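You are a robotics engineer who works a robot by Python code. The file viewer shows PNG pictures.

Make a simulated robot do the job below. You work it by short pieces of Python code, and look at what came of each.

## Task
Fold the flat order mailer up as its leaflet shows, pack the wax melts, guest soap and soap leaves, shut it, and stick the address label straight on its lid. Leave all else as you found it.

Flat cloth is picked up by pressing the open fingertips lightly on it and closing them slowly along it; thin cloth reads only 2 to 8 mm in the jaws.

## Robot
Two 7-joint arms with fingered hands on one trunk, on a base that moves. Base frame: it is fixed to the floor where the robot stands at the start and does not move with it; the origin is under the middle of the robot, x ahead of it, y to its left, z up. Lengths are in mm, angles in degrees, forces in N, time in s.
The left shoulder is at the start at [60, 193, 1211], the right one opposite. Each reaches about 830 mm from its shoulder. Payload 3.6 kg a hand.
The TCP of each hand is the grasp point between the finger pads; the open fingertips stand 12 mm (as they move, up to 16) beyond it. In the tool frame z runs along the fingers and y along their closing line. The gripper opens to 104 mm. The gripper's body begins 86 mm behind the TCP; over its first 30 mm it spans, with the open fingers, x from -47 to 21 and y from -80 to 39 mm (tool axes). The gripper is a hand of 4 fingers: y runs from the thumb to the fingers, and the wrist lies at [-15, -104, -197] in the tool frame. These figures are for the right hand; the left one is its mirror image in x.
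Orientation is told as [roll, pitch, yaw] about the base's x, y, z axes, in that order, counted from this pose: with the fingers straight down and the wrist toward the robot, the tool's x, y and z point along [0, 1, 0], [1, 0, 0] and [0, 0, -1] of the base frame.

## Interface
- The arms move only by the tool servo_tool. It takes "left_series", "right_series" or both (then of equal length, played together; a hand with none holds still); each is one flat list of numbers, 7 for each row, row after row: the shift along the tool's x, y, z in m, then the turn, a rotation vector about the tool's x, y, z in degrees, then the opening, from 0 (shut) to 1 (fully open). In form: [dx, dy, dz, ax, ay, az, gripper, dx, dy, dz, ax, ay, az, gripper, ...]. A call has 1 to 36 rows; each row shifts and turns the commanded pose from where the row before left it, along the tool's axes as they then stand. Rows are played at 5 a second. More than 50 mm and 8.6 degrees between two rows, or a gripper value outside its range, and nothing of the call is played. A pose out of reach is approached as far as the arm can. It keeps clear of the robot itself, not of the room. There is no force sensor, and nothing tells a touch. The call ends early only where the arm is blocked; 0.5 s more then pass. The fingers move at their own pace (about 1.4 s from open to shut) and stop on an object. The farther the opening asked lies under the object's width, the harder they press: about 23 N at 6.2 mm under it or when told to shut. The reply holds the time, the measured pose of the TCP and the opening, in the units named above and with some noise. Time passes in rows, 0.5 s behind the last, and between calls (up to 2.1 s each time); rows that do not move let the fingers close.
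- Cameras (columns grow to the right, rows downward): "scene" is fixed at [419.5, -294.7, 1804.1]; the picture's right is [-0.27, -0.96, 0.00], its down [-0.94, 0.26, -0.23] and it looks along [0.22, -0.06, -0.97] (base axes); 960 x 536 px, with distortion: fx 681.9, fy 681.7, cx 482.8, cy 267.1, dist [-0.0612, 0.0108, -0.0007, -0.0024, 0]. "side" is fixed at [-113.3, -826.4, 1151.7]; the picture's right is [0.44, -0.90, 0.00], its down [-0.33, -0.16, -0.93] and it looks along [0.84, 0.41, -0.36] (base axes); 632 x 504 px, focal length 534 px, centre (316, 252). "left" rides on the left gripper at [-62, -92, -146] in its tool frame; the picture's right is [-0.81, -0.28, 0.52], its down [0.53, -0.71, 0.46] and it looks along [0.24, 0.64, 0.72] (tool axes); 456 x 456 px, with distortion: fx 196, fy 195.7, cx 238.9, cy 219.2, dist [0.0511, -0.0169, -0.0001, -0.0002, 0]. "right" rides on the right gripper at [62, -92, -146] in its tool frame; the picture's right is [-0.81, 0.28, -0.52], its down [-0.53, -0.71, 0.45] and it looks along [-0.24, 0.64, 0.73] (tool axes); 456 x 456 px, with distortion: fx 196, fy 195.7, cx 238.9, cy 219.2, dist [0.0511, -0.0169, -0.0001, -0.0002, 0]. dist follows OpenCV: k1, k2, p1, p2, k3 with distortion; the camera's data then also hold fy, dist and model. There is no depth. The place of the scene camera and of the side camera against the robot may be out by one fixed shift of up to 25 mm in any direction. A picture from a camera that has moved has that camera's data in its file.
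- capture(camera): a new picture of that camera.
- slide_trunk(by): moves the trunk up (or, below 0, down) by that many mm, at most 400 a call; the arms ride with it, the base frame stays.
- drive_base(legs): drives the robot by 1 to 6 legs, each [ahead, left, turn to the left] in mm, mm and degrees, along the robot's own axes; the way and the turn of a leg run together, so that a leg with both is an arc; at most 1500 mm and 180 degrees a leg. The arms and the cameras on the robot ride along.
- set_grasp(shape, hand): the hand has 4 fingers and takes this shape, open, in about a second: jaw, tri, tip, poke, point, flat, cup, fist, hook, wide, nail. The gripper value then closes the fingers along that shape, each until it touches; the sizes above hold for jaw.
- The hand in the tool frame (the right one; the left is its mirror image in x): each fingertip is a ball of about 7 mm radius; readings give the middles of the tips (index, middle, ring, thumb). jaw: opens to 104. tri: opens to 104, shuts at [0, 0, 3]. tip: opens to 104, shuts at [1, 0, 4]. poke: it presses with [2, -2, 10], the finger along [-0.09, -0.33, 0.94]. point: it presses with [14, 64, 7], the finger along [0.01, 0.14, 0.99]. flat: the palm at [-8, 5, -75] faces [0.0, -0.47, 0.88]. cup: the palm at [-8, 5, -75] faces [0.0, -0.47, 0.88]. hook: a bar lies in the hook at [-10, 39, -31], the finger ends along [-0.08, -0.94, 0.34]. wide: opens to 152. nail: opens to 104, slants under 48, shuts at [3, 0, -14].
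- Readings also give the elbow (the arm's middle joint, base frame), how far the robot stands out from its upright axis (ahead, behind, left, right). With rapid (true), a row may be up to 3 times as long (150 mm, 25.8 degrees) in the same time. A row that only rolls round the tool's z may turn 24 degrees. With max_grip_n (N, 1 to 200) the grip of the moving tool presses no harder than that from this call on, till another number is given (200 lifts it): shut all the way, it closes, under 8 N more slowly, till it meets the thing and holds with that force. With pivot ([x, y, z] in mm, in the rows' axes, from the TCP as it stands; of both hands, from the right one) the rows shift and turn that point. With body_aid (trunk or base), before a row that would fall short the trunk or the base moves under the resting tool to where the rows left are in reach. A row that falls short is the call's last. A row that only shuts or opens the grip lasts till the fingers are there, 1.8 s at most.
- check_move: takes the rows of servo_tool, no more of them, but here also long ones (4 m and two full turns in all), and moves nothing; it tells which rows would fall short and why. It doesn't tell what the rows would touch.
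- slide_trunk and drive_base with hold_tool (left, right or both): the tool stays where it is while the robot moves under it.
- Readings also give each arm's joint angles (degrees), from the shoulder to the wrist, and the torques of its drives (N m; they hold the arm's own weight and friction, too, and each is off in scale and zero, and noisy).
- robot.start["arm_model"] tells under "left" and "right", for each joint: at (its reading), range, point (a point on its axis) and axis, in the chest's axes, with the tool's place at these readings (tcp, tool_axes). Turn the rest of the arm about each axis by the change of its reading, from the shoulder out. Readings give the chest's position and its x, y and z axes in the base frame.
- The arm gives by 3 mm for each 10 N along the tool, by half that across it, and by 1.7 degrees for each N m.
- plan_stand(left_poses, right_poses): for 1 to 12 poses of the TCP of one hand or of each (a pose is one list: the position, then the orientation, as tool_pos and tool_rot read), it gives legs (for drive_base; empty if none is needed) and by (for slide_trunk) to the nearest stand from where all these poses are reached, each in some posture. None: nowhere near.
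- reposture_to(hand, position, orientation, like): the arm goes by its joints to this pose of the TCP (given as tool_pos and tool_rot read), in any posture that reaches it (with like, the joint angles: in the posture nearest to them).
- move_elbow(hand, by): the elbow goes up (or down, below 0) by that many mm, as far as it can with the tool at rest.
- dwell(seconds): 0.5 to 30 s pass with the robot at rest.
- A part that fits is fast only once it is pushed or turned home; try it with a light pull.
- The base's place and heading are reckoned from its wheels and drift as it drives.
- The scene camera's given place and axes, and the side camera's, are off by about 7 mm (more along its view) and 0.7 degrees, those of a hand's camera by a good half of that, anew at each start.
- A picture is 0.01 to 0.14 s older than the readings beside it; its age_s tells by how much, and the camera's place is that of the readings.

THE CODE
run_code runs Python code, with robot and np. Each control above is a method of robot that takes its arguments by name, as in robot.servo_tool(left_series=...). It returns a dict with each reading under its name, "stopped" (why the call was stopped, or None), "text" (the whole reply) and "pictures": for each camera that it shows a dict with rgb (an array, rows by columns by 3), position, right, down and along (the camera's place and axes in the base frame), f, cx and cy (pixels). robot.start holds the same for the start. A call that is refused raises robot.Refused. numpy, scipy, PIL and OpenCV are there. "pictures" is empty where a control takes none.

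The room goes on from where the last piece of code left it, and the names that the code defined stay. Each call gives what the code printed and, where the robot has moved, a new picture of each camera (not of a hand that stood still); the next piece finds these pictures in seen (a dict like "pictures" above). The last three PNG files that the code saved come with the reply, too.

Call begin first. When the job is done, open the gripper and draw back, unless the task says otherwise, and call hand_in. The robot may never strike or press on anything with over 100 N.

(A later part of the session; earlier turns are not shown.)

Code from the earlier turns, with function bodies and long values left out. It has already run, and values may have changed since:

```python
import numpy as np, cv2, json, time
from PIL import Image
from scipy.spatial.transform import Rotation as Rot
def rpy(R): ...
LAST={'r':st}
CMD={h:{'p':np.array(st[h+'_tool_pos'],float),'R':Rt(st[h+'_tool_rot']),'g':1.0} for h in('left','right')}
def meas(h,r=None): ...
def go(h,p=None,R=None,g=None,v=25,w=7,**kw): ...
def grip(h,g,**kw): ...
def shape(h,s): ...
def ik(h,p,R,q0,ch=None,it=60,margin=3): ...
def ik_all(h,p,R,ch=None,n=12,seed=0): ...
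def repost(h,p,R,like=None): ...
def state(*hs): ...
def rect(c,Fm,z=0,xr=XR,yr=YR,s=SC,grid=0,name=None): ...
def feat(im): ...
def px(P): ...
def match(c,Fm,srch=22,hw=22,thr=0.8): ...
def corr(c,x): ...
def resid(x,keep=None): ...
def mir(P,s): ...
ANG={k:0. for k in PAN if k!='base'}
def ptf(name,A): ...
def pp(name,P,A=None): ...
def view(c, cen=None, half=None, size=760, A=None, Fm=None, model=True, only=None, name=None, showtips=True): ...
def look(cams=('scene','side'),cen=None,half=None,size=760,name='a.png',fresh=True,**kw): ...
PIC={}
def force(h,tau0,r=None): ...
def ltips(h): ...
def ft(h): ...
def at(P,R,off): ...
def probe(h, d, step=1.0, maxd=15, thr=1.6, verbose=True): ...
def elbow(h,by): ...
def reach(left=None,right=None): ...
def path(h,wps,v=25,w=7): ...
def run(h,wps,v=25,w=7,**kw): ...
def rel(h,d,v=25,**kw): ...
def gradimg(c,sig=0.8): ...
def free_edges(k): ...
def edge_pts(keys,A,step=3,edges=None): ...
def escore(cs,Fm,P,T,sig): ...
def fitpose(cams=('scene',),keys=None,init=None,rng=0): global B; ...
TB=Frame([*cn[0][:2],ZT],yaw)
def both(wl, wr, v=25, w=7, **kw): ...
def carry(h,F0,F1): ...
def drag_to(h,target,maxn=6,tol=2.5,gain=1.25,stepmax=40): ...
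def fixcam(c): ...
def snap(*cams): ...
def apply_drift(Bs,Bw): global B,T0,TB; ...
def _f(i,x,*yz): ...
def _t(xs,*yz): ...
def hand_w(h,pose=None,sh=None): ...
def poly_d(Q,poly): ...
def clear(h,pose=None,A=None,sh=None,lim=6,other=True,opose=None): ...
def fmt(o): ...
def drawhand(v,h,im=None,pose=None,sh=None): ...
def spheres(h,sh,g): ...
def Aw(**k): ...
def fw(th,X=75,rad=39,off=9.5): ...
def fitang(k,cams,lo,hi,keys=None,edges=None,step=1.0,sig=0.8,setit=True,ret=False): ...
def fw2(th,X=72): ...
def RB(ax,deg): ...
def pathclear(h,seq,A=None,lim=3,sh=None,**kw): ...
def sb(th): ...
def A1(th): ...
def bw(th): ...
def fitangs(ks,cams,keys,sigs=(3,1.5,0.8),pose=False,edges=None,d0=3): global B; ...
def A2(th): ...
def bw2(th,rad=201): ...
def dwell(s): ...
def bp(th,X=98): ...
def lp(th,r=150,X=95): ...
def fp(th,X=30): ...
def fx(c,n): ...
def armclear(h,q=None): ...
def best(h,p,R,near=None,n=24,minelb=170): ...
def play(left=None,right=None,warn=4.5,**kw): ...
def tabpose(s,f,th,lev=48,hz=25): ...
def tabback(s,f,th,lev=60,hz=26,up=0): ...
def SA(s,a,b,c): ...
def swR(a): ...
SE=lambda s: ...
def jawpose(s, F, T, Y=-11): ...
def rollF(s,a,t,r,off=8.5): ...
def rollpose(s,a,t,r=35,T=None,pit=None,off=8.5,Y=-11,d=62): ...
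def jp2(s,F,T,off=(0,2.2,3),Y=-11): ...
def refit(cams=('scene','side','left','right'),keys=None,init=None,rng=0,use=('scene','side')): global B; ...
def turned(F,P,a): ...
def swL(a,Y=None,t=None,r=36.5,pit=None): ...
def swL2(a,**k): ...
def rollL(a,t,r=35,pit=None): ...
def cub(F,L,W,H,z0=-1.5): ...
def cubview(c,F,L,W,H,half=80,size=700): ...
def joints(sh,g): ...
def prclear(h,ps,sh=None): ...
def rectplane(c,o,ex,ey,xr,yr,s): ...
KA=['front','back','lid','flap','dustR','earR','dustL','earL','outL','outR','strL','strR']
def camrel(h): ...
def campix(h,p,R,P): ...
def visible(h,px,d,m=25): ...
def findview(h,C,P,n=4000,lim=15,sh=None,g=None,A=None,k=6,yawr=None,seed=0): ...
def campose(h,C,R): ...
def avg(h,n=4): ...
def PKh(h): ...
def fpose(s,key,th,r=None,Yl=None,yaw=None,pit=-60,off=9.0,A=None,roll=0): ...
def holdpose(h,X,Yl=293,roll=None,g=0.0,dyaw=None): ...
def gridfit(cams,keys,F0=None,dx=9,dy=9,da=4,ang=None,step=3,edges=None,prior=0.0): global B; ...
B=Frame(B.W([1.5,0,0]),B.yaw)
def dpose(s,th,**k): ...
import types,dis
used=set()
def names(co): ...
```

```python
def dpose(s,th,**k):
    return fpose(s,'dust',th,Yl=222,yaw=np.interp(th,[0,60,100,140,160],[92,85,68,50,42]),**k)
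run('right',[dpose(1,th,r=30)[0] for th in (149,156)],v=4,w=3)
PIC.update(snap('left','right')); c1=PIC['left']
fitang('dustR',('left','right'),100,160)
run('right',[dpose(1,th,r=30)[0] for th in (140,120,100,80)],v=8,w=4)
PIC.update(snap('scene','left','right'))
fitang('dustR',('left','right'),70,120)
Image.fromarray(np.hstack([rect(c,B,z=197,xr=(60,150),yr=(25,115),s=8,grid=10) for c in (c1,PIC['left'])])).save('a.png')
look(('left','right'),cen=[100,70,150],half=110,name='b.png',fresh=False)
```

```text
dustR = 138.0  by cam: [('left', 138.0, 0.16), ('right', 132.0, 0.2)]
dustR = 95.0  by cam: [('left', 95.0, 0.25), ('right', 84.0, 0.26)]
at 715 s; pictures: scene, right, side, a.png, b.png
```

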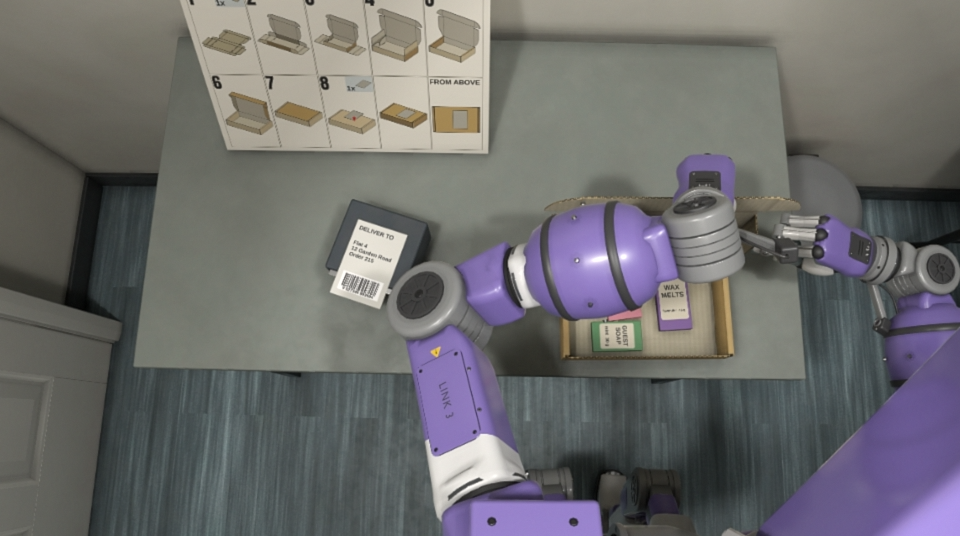

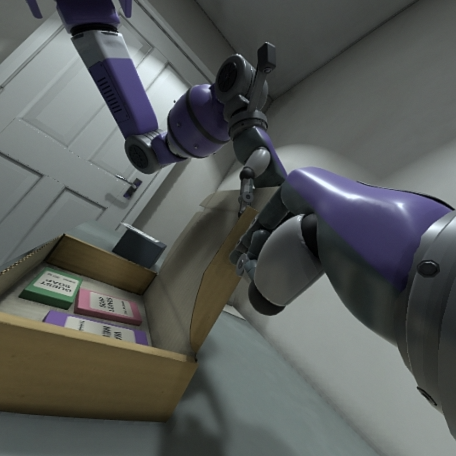

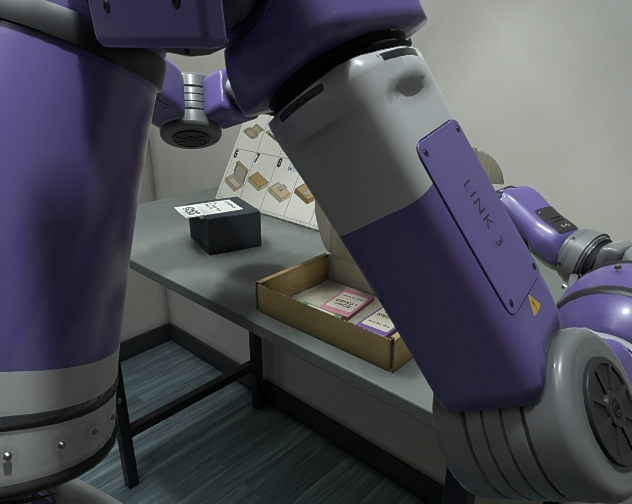

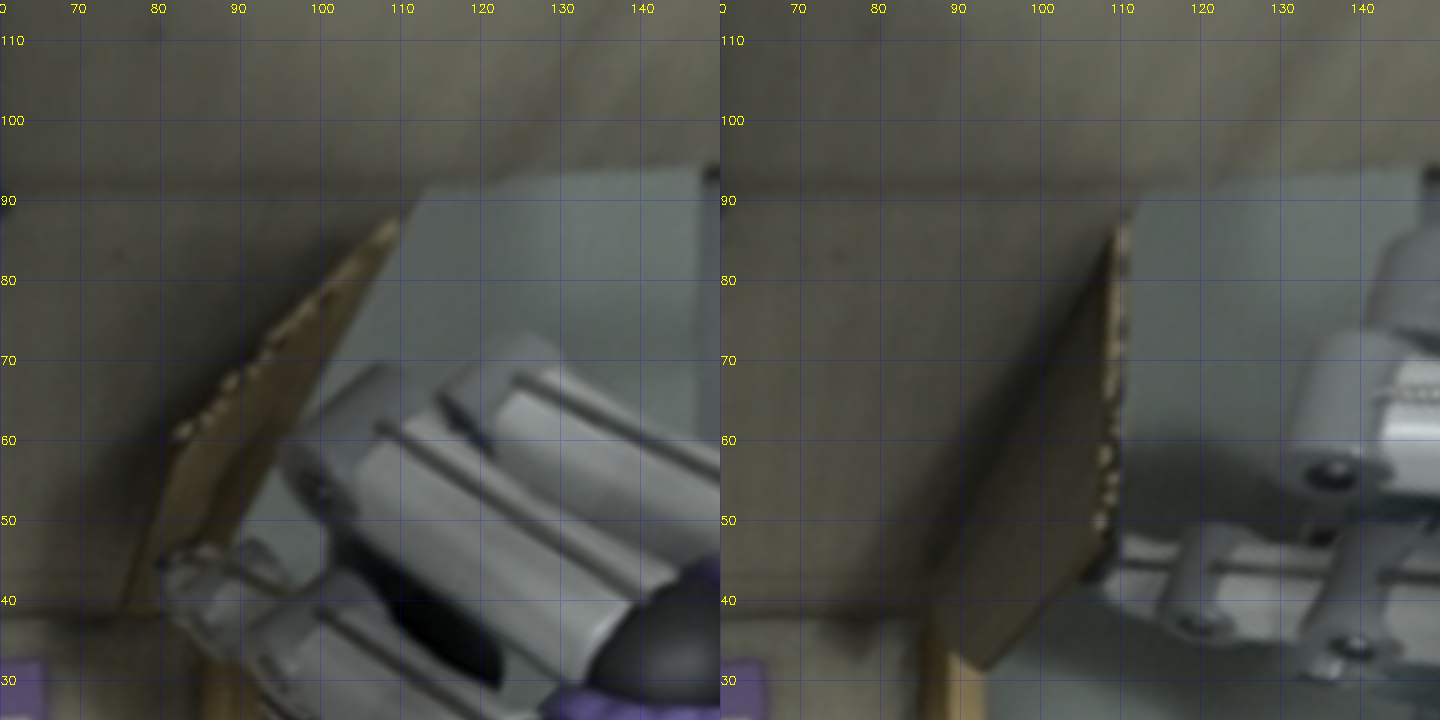

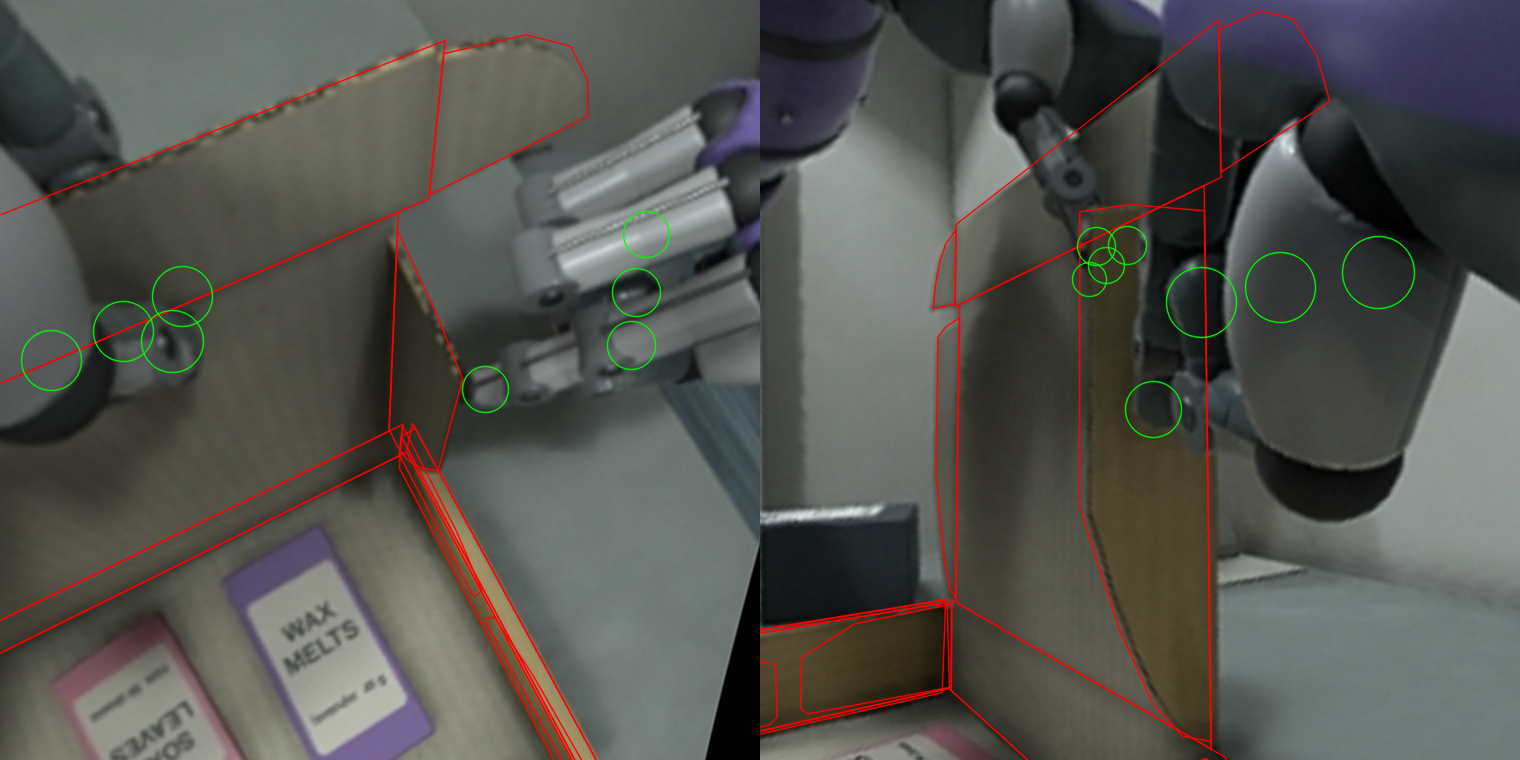

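```python
ANG['dustR']=92.5
def epose(s,th,**k):
    return fpose(s,'ear',th,yaw=np.interp(th,[0,60,100,140,160],[92,85,68,52,45]),**k)
for th in (0,30,60,90,115,145):
    ps,A=epose(1,th); print(th,fmt(clear('right',ps,A,'poke',lim=7)))
pe,Re,_=epose(1,0)[0]
wr=[(CMD['right']['p']+B.M@np.array([50,0,10]),None),(pe+B.M@np.array([40,-5,0]),Re),(pe+B.M@np.array([30,16,0]),Re),(pe+B.M@np.array([0,10,0]),Re)]
print(pathclear('right',path('right',wr),lim=6))
run('right',wr,v=18,w=6)
run('right',[epose(1,th)[0] for th in (0,15,30,45,60,75,90,105,120,132,142)],v=5,w=3)
PIC.update(snap('left','right')); c1=PIC['left']
fitang('earR',('left','right'),100,160)
run('right',[epose(1,th)[0] for th in (125,105,90,75)],v=8,w=4)
PIC.update(snap('scene','left','right'))
fitang('earR',('left','right'),70,120)
Image.fromarray(np.hstack([rect(c,B,z=230,xr=(70,160),yr=(25,115),s=8,grid=10) for c in (c1,PIC['left'])])).save('a.png')
look(('left','right'),cen=[110,70,215],half=70,name='b.png',fresh=False)
print(B.L(PIC['left']['position']))
```

```text
0 earR/index.2:-0.8, earR/index.tip:0.3, earR/index.1:2.3
30 earR/index.tip:1.2, earR/index.2:2.0, earR/index.1:6.2
60 earR/index.tip:1.9, earR/index.2:4.2
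90 earR/index.tip:2.2, earR/index.2:5.2
115 earR/index.tip:2.2, earR/index.2:5.7
145 earR/index.tip:2.0, earR/index.2:5.8

earR = 142.0  by cam: [('left', 142.0, 0.36), ('right', 157.0, 0.15)]
earR = 93.0  by cam: [('left', 93.0, 0.28), ('right', 80.0, 0.22)]
[ 61.8   5.7 356.7]
at 726 s; pictures: scene, right, side, a.png, b.png
```

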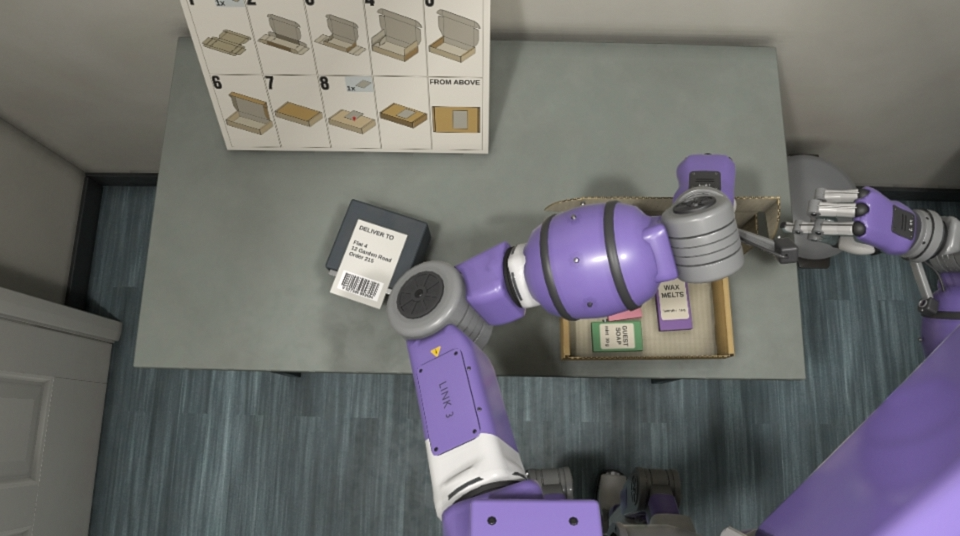

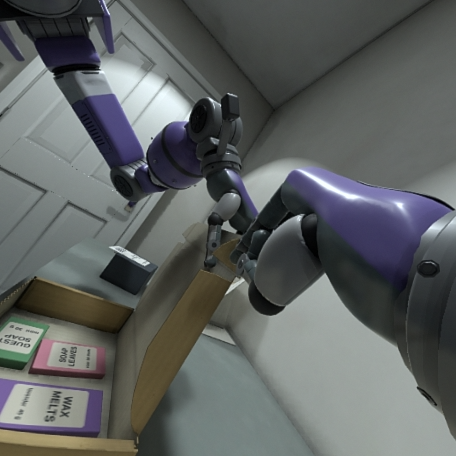

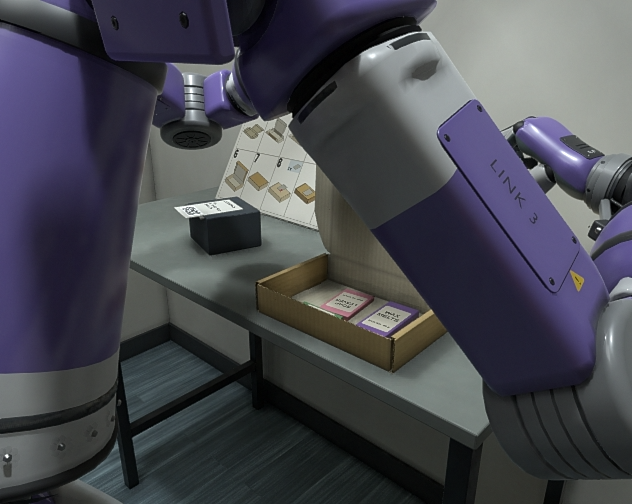

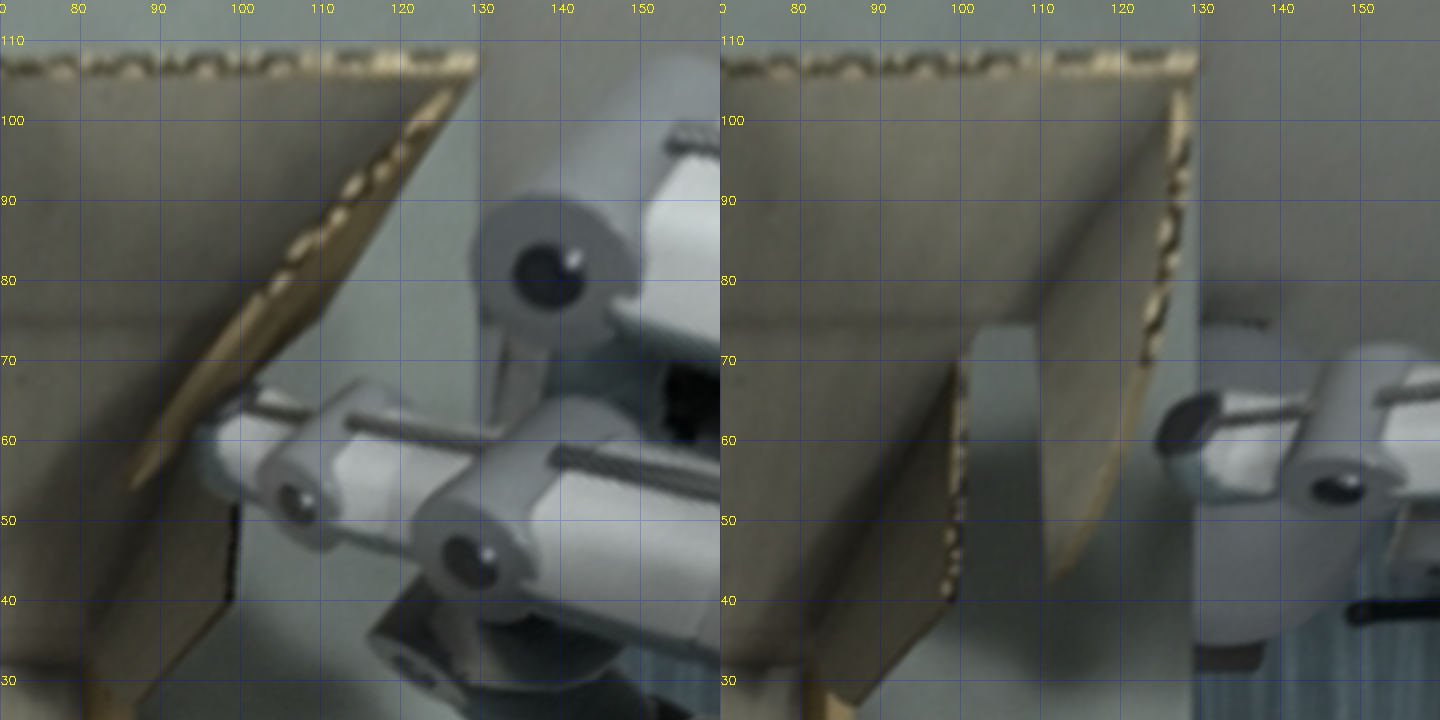

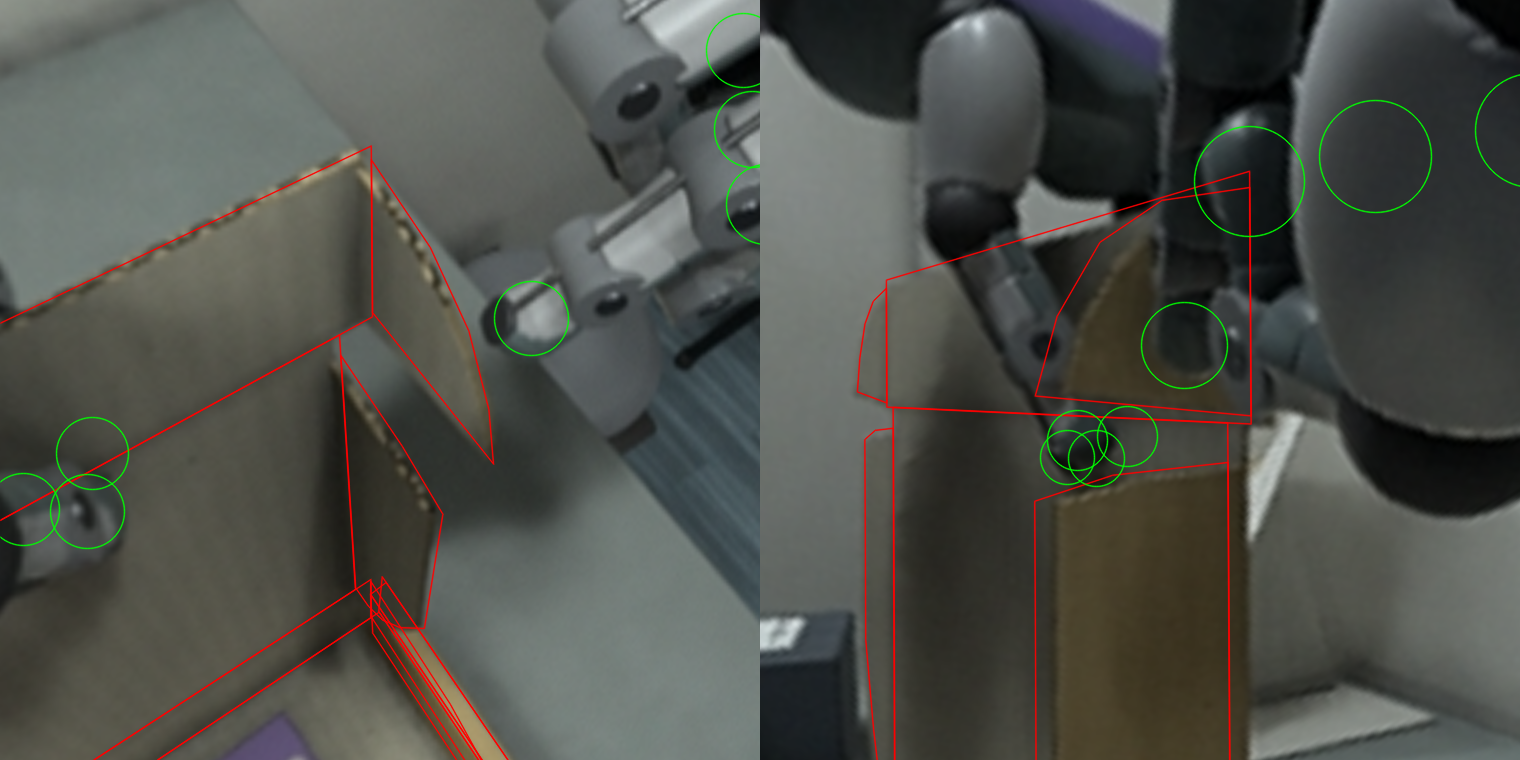

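```python
ANG['earR']=90
run('right',[(CMD['right']['p']+B.M@np.array([50,0,10]),None)],v=18)
rel('left',[0,0,5],v=2.5)
grip('left',0.4)
wl=[(CMD['left']['p']+B.M@np.array([-15,0,95]),None),(B.W([-200,85,298]),B.R(-25,-25,-10)),(B.W([-235,75,215]),B.R(-60,-45,0))]
print(pathclear('left',path('left',wl),lim=12))
run('left',wl,v=22,w=6)
shape('right','jaw'); grip('right',0.4)
shape('left','poke')
PIC.update(snap('scene','side','left','right'))
gridfit(('scene','left','right','side'),KA,ang=('back',[87.5,89]),dx=3,dy=3,da=1)
look(('scene','left'),cen=[0,50,130],half=200,name='a.png',fresh=False)
state()
```

```text
shift [ 15.2 -11.2] turn 9.28 ('back', np.float64(87.6)) score 1.05 Frame([501.0, -590.7, 783.1],-6.58) TB [-235.9   94.2] 10.3
left [651.8, -371.1, 999.0] [-0.1, -45.3, -75.8] err [-0.5  2.5  0.9] w 0.2 q [20.3, 46.7, 11.9, 107.5, 119.3, -59.3, -65.5] elb [346.3, -78.6, 996.4]
right [524.2, -782.0, 1015.4] [-0.6, -59.9, 63.0] err [-0.3 -1.  -0.5] w 42.4 q [34.4, 41.2, 1.8, 90.9, -44.2, 78.5, 100.6] elb [165.8, -883.9, 984.8]
at 739 s; pictures: scene, right, left, side, a.png
```

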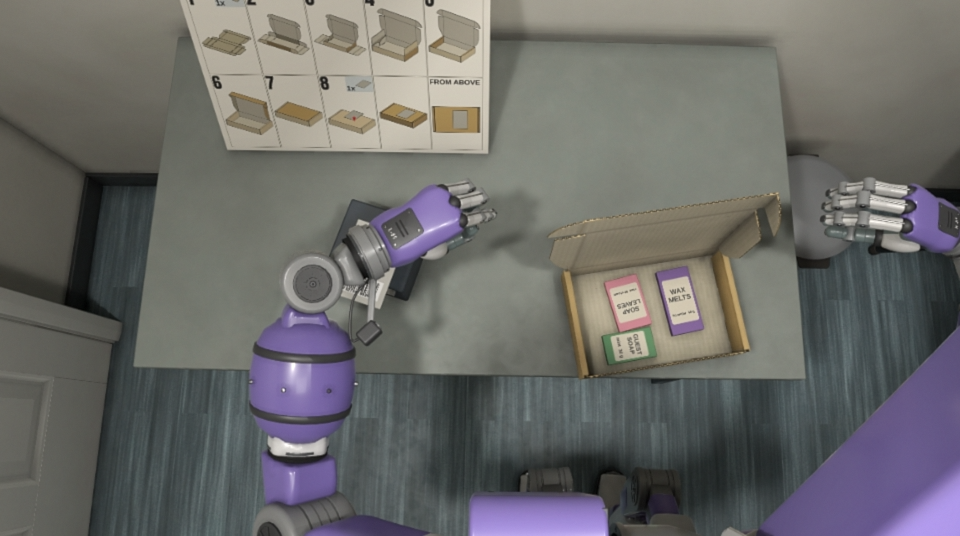

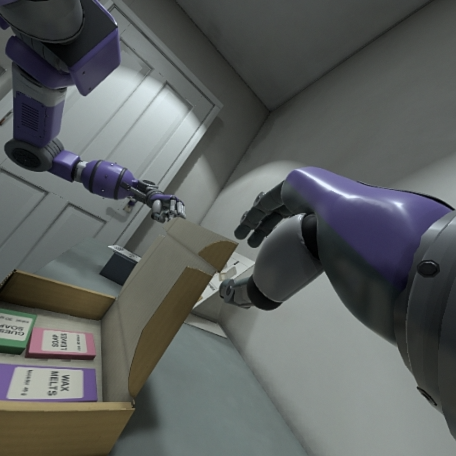

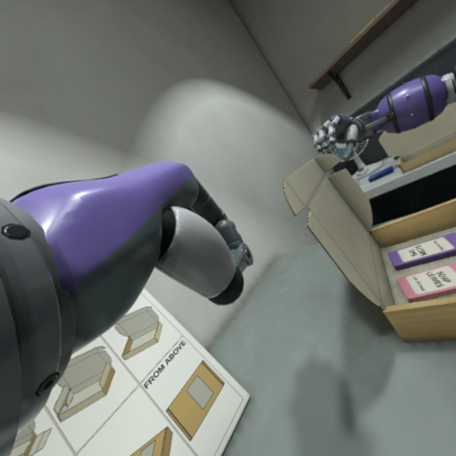

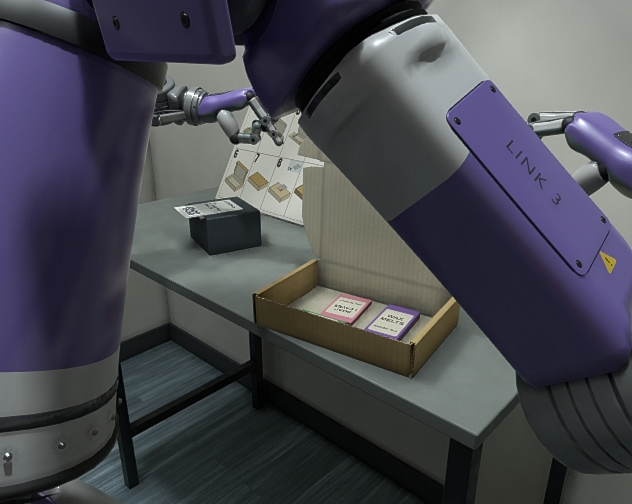

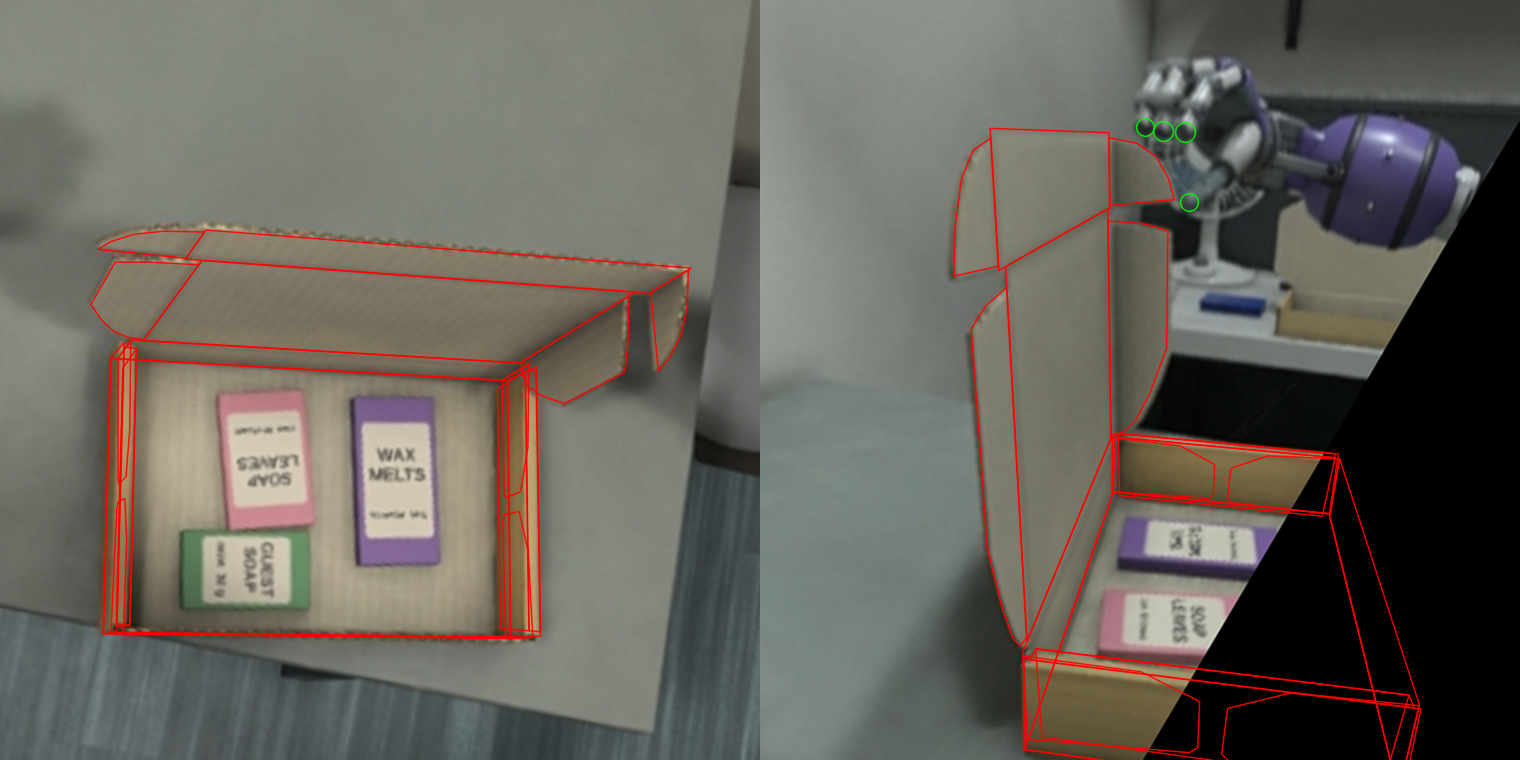

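```python
hp=holdpose('right',-55,Yl=279,g=0.4,dyaw=0)
wr=[(B.W([215,75,265]),B.R(40,-38,5)),(B.W([185,85,312]),B.R(15,-20,10)),(hp[0]+B.M@np.array([15,0,97]),hp[1])]
print(pathclear('right',path('right',wr+[hp]),lim=12))
run('right',wr,v=22,w=6)
run('right',[hp],v=15)
look(('left','right'),cen=[-55,85,200],half=120,name='a.png')
state('right'); print(ltips('right'))
```

```text
Traceback (most recent call last):
  File "code133", line 4, in <module>
    run('right',wr,v=22,w=6)
    ~~~^^^^^^^^^^^^^^^^^^^^^
  File "code18", line 21, in run
    def run(h,wps,v=25,w=7,**kw): return play(**{h:path(h,wps,v,w)},**kw)
                                         ~~~~^^^^^^^^^^^^^^^^^^^^^^^^^^^^
  File "code62", line 4, in play
    r=_play2(left,right,**kw)
  File "code18", line 12, in play
    if bad: raise Halt('not played: '+str(bad))
            ^^^^^^^^^^^^^^^^^^^^^^^^^^^^^^^^^^^
Halt: not played: ['right hand would fall short: row 12, 13, 14, 15, 16, 17, 18, 19, 20, 21, 22 (row 12: joint 6, 7 at its end (1 is at the shoulder); short by 17.0 mm and 2.0 degrees; another posture of the arm reaches the last pose; with body_aid the robot looks for a place from which the rows are in reach)']
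at 739 s; pictures: scene, side
```

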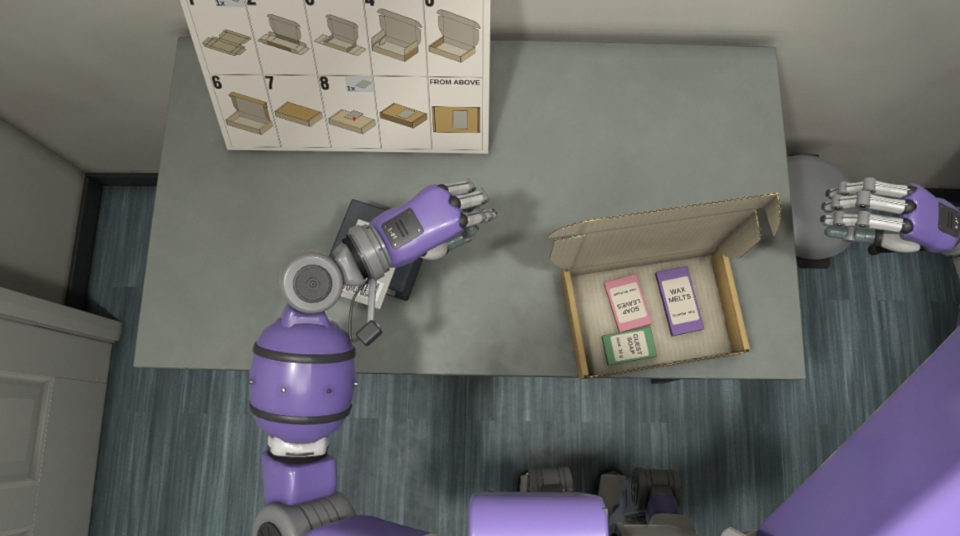

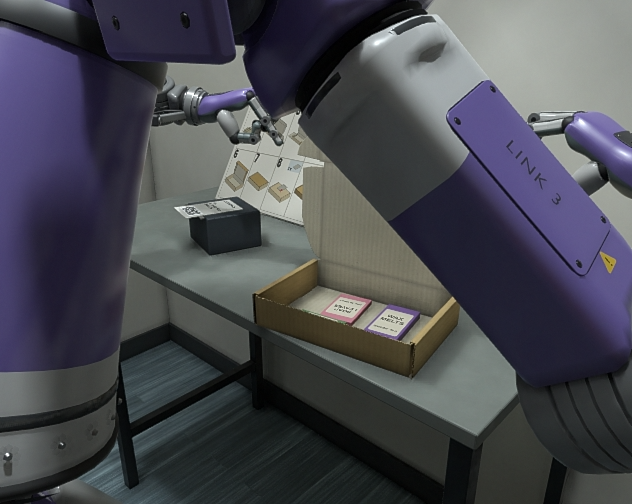

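```python
pa,Ra=TB.W([110,170,330]),TB.R(40,-35,5)
go('right',pa,Ra,v=25)
sol=[x for x in ik_all('right',pa,Ra,None,40) if x[5]<0]; sol.sort(key=lambda x:np.abs(x-np.array([30,50,0,110,100,-60,-30])).sum()); print([x.round().astype(int).tolist() for x in sol[:3]])
repost('right',pa,Ra,like=sol[0])
state('right')
wr=[(B.W([185,85,315]),B.R(15,-20,10)),(hp[0]+B.M@np.array([15,0,97]),hp[1])]
print(pathclear('right',path('right',wr+[hp]),lim=12))
run('right',wr,v=22,w=6)
run('right',[hp],v=15)
look(('left','right'),cen=[-55,85,200],half=120,name='a.png')
state('right'); print(ltips('right'))
```

```text
[[23, 56, 38, 105, 109, -74, -36], [36, 45, 39, 105, 99, -88, -33], [17, 60, 39, 105, 114, -69, -38]]
right [474.2, -944.8, 1111.9] [4.9, -35.0, 23.4] err [ 1.  -1.1 -1.2] w 42.8 q [2.9, 66.7, 42.7, 105.1, 123.3, -60.3, -44.0] elb [58.9, -943.3, 1106.5]

  [right off by [ 1.1 -0.3  0.9] mm, 0.4 deg; joint 2 margin 0]
Traceback (most recent call last):
  File "code134", line 9, in <module>
    run('right',[hp],v=15)
    ~~~^^^^^^^^^^^^^^^^^^^
  File "code18", line 21, in run
    def run(h,wps,v=25,w=7,**kw): return play(**{h:path(h,wps,v,w)},**kw)
                                         ~~~~^^^^^^^^^^^^^^^^^^^^^^^^^^^^
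  File "code62", line 4, in play
    r=_play2(left,right,**kw)
  File "code18", line 12, in play
    if bad: raise Halt('not played: '+str(bad))
            ^^^^^^^^^^^^^^^^^^^^^^^^^^^^^^^^^^^
Halt: not played: ['right hand would fall short: row 1, 3, 4, 5, 7 (row 1: joint 2 at its end (1 is at the shoulder); short by 14.0 mm and 0.0 degrees; another posture of the arm reaches the last pose; with body_aid the robot looks for a place from which the rows are in reach)']
at 750 s; pictures: scene, right, side
```

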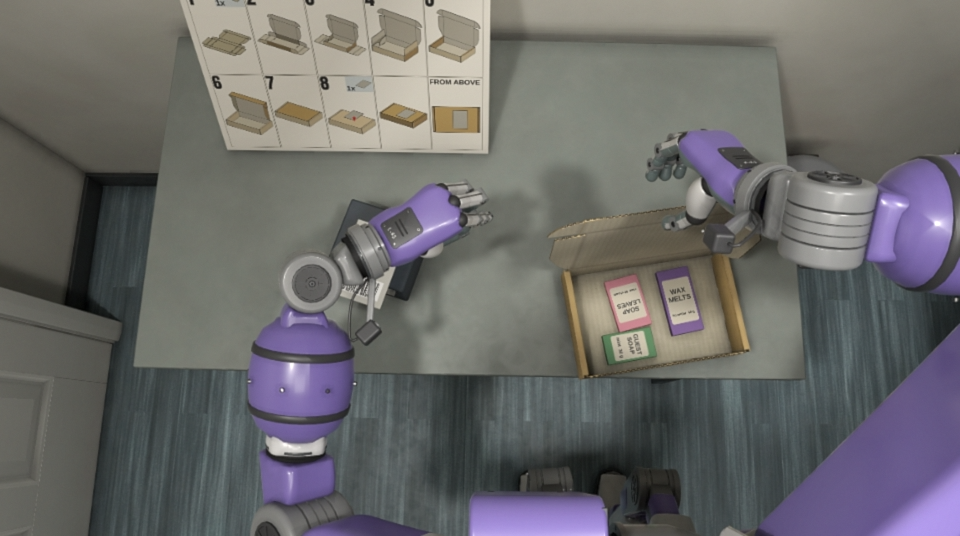

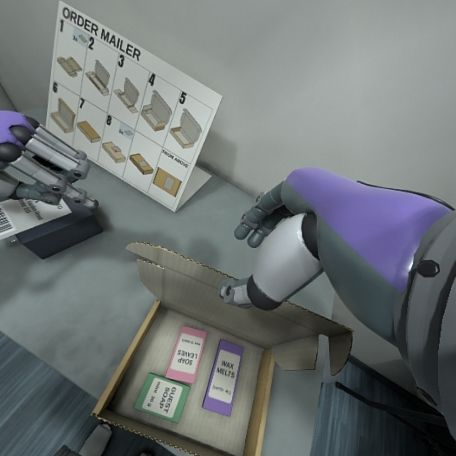

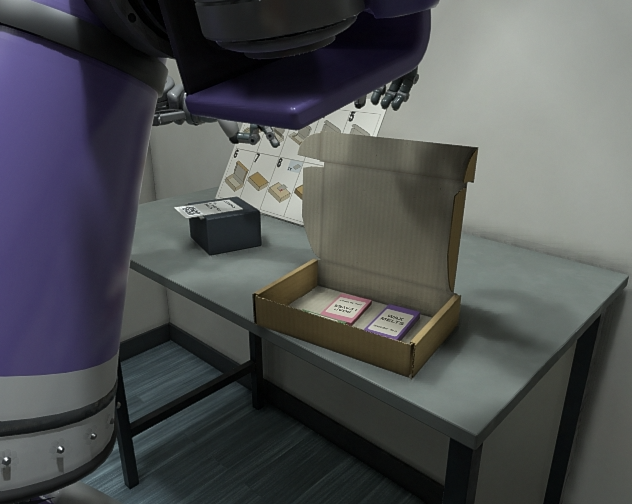

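```python
state('right'); print(robot.start['arm_model']['right']['range'])
print(sorted([x.round().astype(int).tolist() for x in ik_all('right',CMD['right']['p'],CMD['right']['R'],None,40) if x[5]<0]))
print(sorted([x.round().astype(int).tolist() for x in ik_all('right',hp[0],hp[1],None,40) if x[5]<0]))
```

```text
right [593.7, -563.0, 1083.9] [15.0, 2.6, -6.3] err [-0.4 -1.   0.9] w 42.8 q [-51.5, 146.7, 88.4, 121.7, 70.2, -70.6, 89.5] elb [373.1, -887.9, 1272.2]
[[-66.0, 170.0], [-23.0, 147.0], [-147.0, 147.0], [2.0, 144.0], [-164.0, 164.0], [-115.0, 115.0], [-172.0, 172.0]]
[[84, 15, -43, 121, 45, -112, 65], [87, 18, -47, 121, 49, -108, 69], [91, 21, -51, 121, 52, -104, 72], [91, 21, -50, 122, 51, -105, 72], [92, 22, -52, 121, 53, -103, 73], [94, 23, -54, 122, 54, -101, 74], [96, 24, -56, 121, 56, -99, 76], [107, 30, -69, 121, 62, -89, 82], [123, 33, -85, 121, 68, -76, 88]]
[[46, -20, -20, 122, -6, -112, 15], [46, -20, -20, 122, -6, -112, 15], [46, -20, -20, 122, -6, -112, 15], [46, -20, -20, 122, -6, -112, 15], [46, -20, -20, 122, -6, -112, 15], [46, -19, -21, 122, -6, -112, 15], [57, 1, -34, 122, 16, -110, 42], [60, 6, -38, 122, 21, -108, 48], [69, 15, -48, 122, 31, -102, 61], [73, 18, -52, 122, 34, -99, 65], [75, 20, -54, 122, 36, -98, 67], [77, 21, -56, 122, 37, -96, 69], [80, 23, -59, 122, 39, -94, 72], [85, 25, -65, 122, 42, -91, 76], [105, 30, -86, 122, 50, -76, 90]]
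at 750 s; pictures: none, as the robot has not moved
```

```python
run('right',[(B.W([120,110,345]),B.R(10,-15,10))],v=22,w=6)
pa,Ra=B.W([60,110,350]),B.R(5,-10,15)
sol=[x for x in ik_all('right',pa,Ra,None,60) if x[5]<0 and x[0]>20]; sol.sort(key=lambda x:np.abs(x-np.array([95,28,-50,121,62,-89,60])).sum()); print([x.round().astype(int).tolist() for x in sol[:3]])
repost('right',pa,Ra,like=sol[0])
state('right')
wr=[(hp[0]+B.M@np.array([15,0,97]),hp[1])]
print(pathclear('right',path('right',wr+[hp]),lim=12))
run('right',wr,v=22,w=6); state('right')
```

```text
[[96, 44, -46, 126, 62, -86, 59], [94, 42, -43, 126, 61, -88, 58], [98, 45, -49, 126, 63, -84, 60]]
right [604.0, -661.8, 1133.7] [15.0, -10.1, -1.6] err [0.6 1.1 0.6] w 42.8 q [97.2, 45.0, -49.0, 125.8, 62.2, -83.4, 59.6] elb [323.1, -928.0, 1150.7]

right [594.2, -563.2, 1083.7] [15.0, 3.0, -6.9] err [ 0.1 -1.2  0.7] w 42.8 q [99.8, 26.2, -59.7, 121.5, 58.3, -96.5, 78.1] elb [400.1, -856.2, 1143.6]
at 759 s; pictures: scene, side
```

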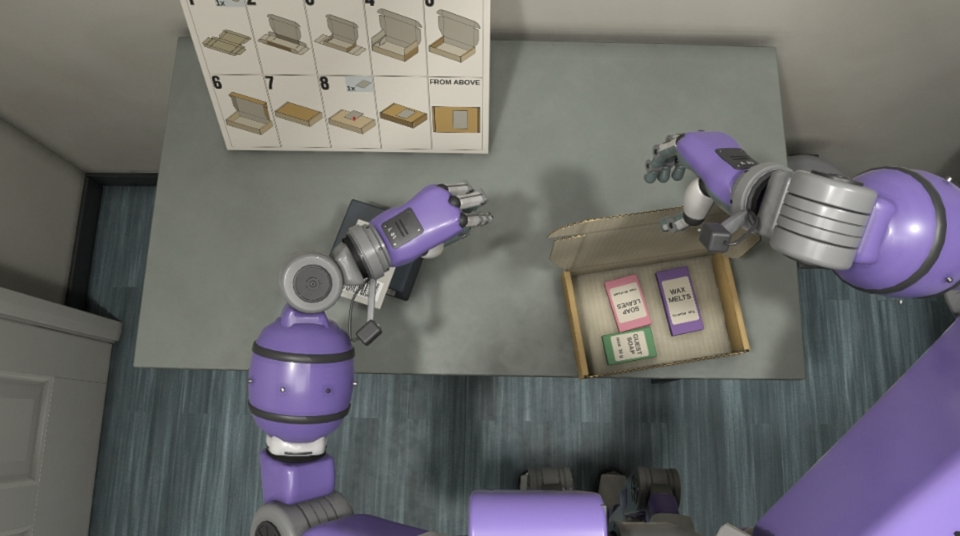

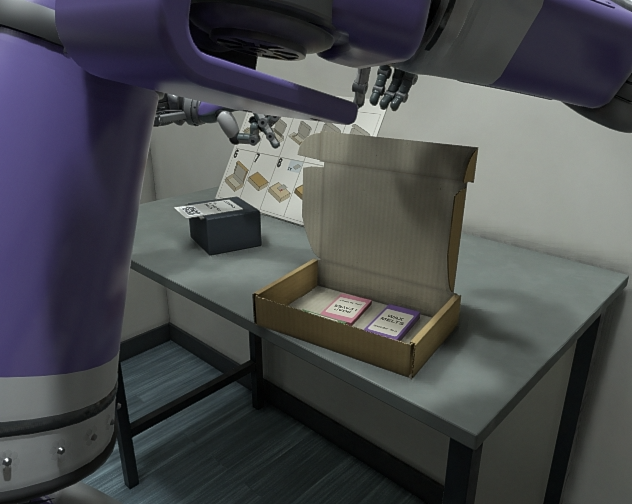

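```python
run('right',[hp],v=15)
grip('right',0.12); grip('right',0.0,max_grip_n=200); dwell(0.6)
print(ltips('right'))
PIC.update(snap('scene','side','left','right'))
gridfit(('scene','left','right','side'),KA,F0=turned(B,B.W([-55,85,0]),-6),ang=('back',[87.5,89]),dx=6,dy=6,da=3)
look(('scene','right'),cen=[0,50,130],half=200,name='a.png',fresh=False)
state()
```

```text
[[-60.3  96.6 200.4]
 [-43.3  95.2 197. ]
 [-26.9  93.1 195.3]
 [-54.1  85.  201.2]]
shift [-3.  -2.5] turn -1.26 ('back', np.float64(86.8)) score 1.17 Frame([495.1, -577.5, 783.1],-13.84) TB [-246.8   84.7] 3.0
left [652.3, -371.1, 998.6] [-0.1, -45.3, -75.9] err [-0.   2.5  0.5] w 0.2 q [20.6, 47.5, 12.2, 108.1, 119.8, -58.8, -64.9] elb [344.2, -77.2, 996.3]
right [596.8, -549.0, 986.0] [14.9, 2.7, -6.8] err [ 1.  -1.9 -0. ] w 0.1 q [89.6, 26.9, -68.7, 122.1, 44.2, -88.1, 79.4] elb [383.8, -855.9, 1089.9]
at 765 s; pictures: scene, right, side, a.png
```

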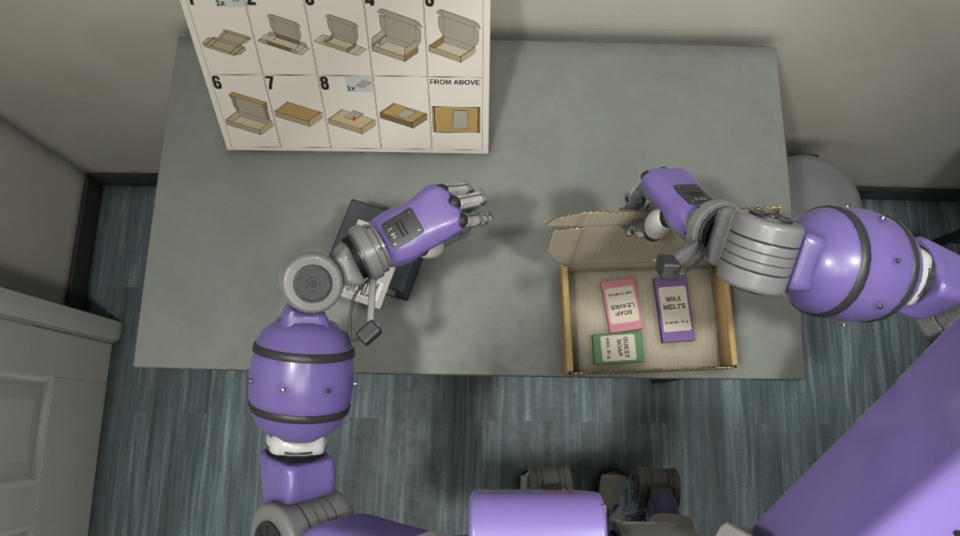

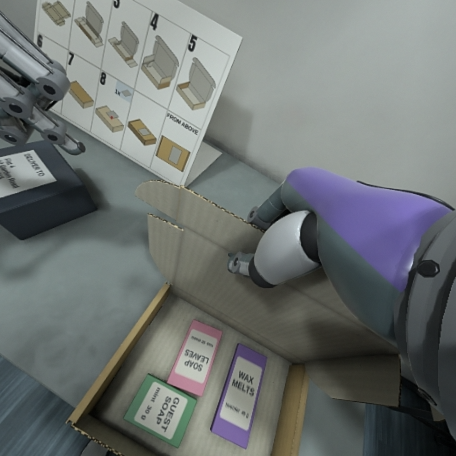

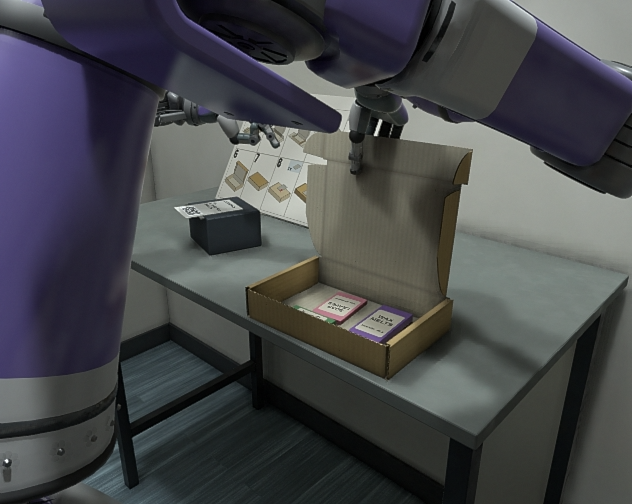

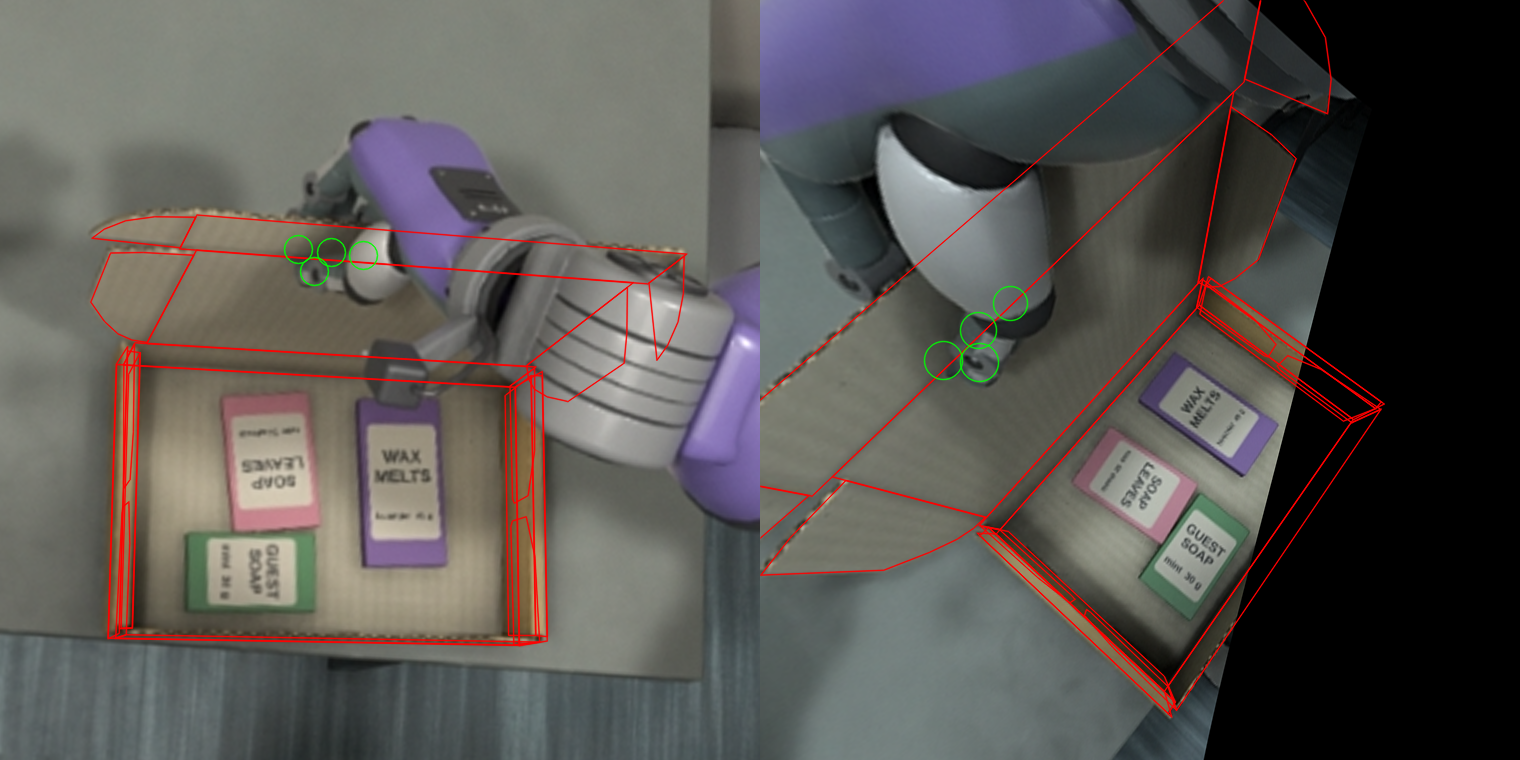

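```python
t0=np.array(LAST['r']['right_joint torques'])
rel('right',[0,0,-5],v=2); print(force('right',t0)@B.M)
PIC.update(snap('scene','side','left','right'))
gridfit(('scene','left','right','side'),KA,ang=('back',[86,87.5]),dx=3,dy=3,da=1)
ql=np.array(LAST['r']['left_joint angles'])
for th in (0,60,115,156):
    ps,A=dpose(-1,th); ql,e=ik('left',ps[0],ps[1],ql); print(th,fmt(clear('left',ps,A,'poke',lim=7)),ql.round(),round(e,1),armclear('left',ql),prclear('left',ps,'poke'))
```

```text
[-0.1 -0.3 -8.7]
shift [ 0.5 -0.1] turn 0.09 ('back', np.float64(86.8)) score 1.14 Frame([494.8, -578.0, 783.1],-13.76) TB [-246.3   84.6] 3.1
0 dustL/index.2:-1.5, dustL/index.1:-0.7, dustL/index.tip:0.3 [ 44.  31. -11.  74. 130. -89. -91.] 0.1 {'printer': 4.0, 'leaflet': 112.0, 'table': 80.0, 'wall': 332.0} ('wrist', 22.5)
60 dustL/index.tip:1.9, dustL/index.2:4.2 [ 30.  33.  -6.  90. 130. -78. -89.] 0.2 {'printer': 15.0, 'leaflet': 171.0, 'table': 76.0, 'wall': 391.0} ('wrist', 24.5)
115 dustL/index.tip:2.2, dustL/index.2:5.7 [ 10.  28.   1. 113. 121. -48. -88.] 0.2 {'printer': 48.0, 'leaflet': 270.0, 'table': 85.0, 'wall': 490.0} ('wrist', 64.8)
156 dustL/index.tip:1.9, dustL/index.2:5.7 [  3.  21.  -4. 123. 108. -27. -87.] 0.1 {'printer': 99.0, 'leaflet': 314.0, 'table': 100.0, 'wall': 534.0} ('wrist', 124.8)
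at 766 s; pictures: scene, side
```

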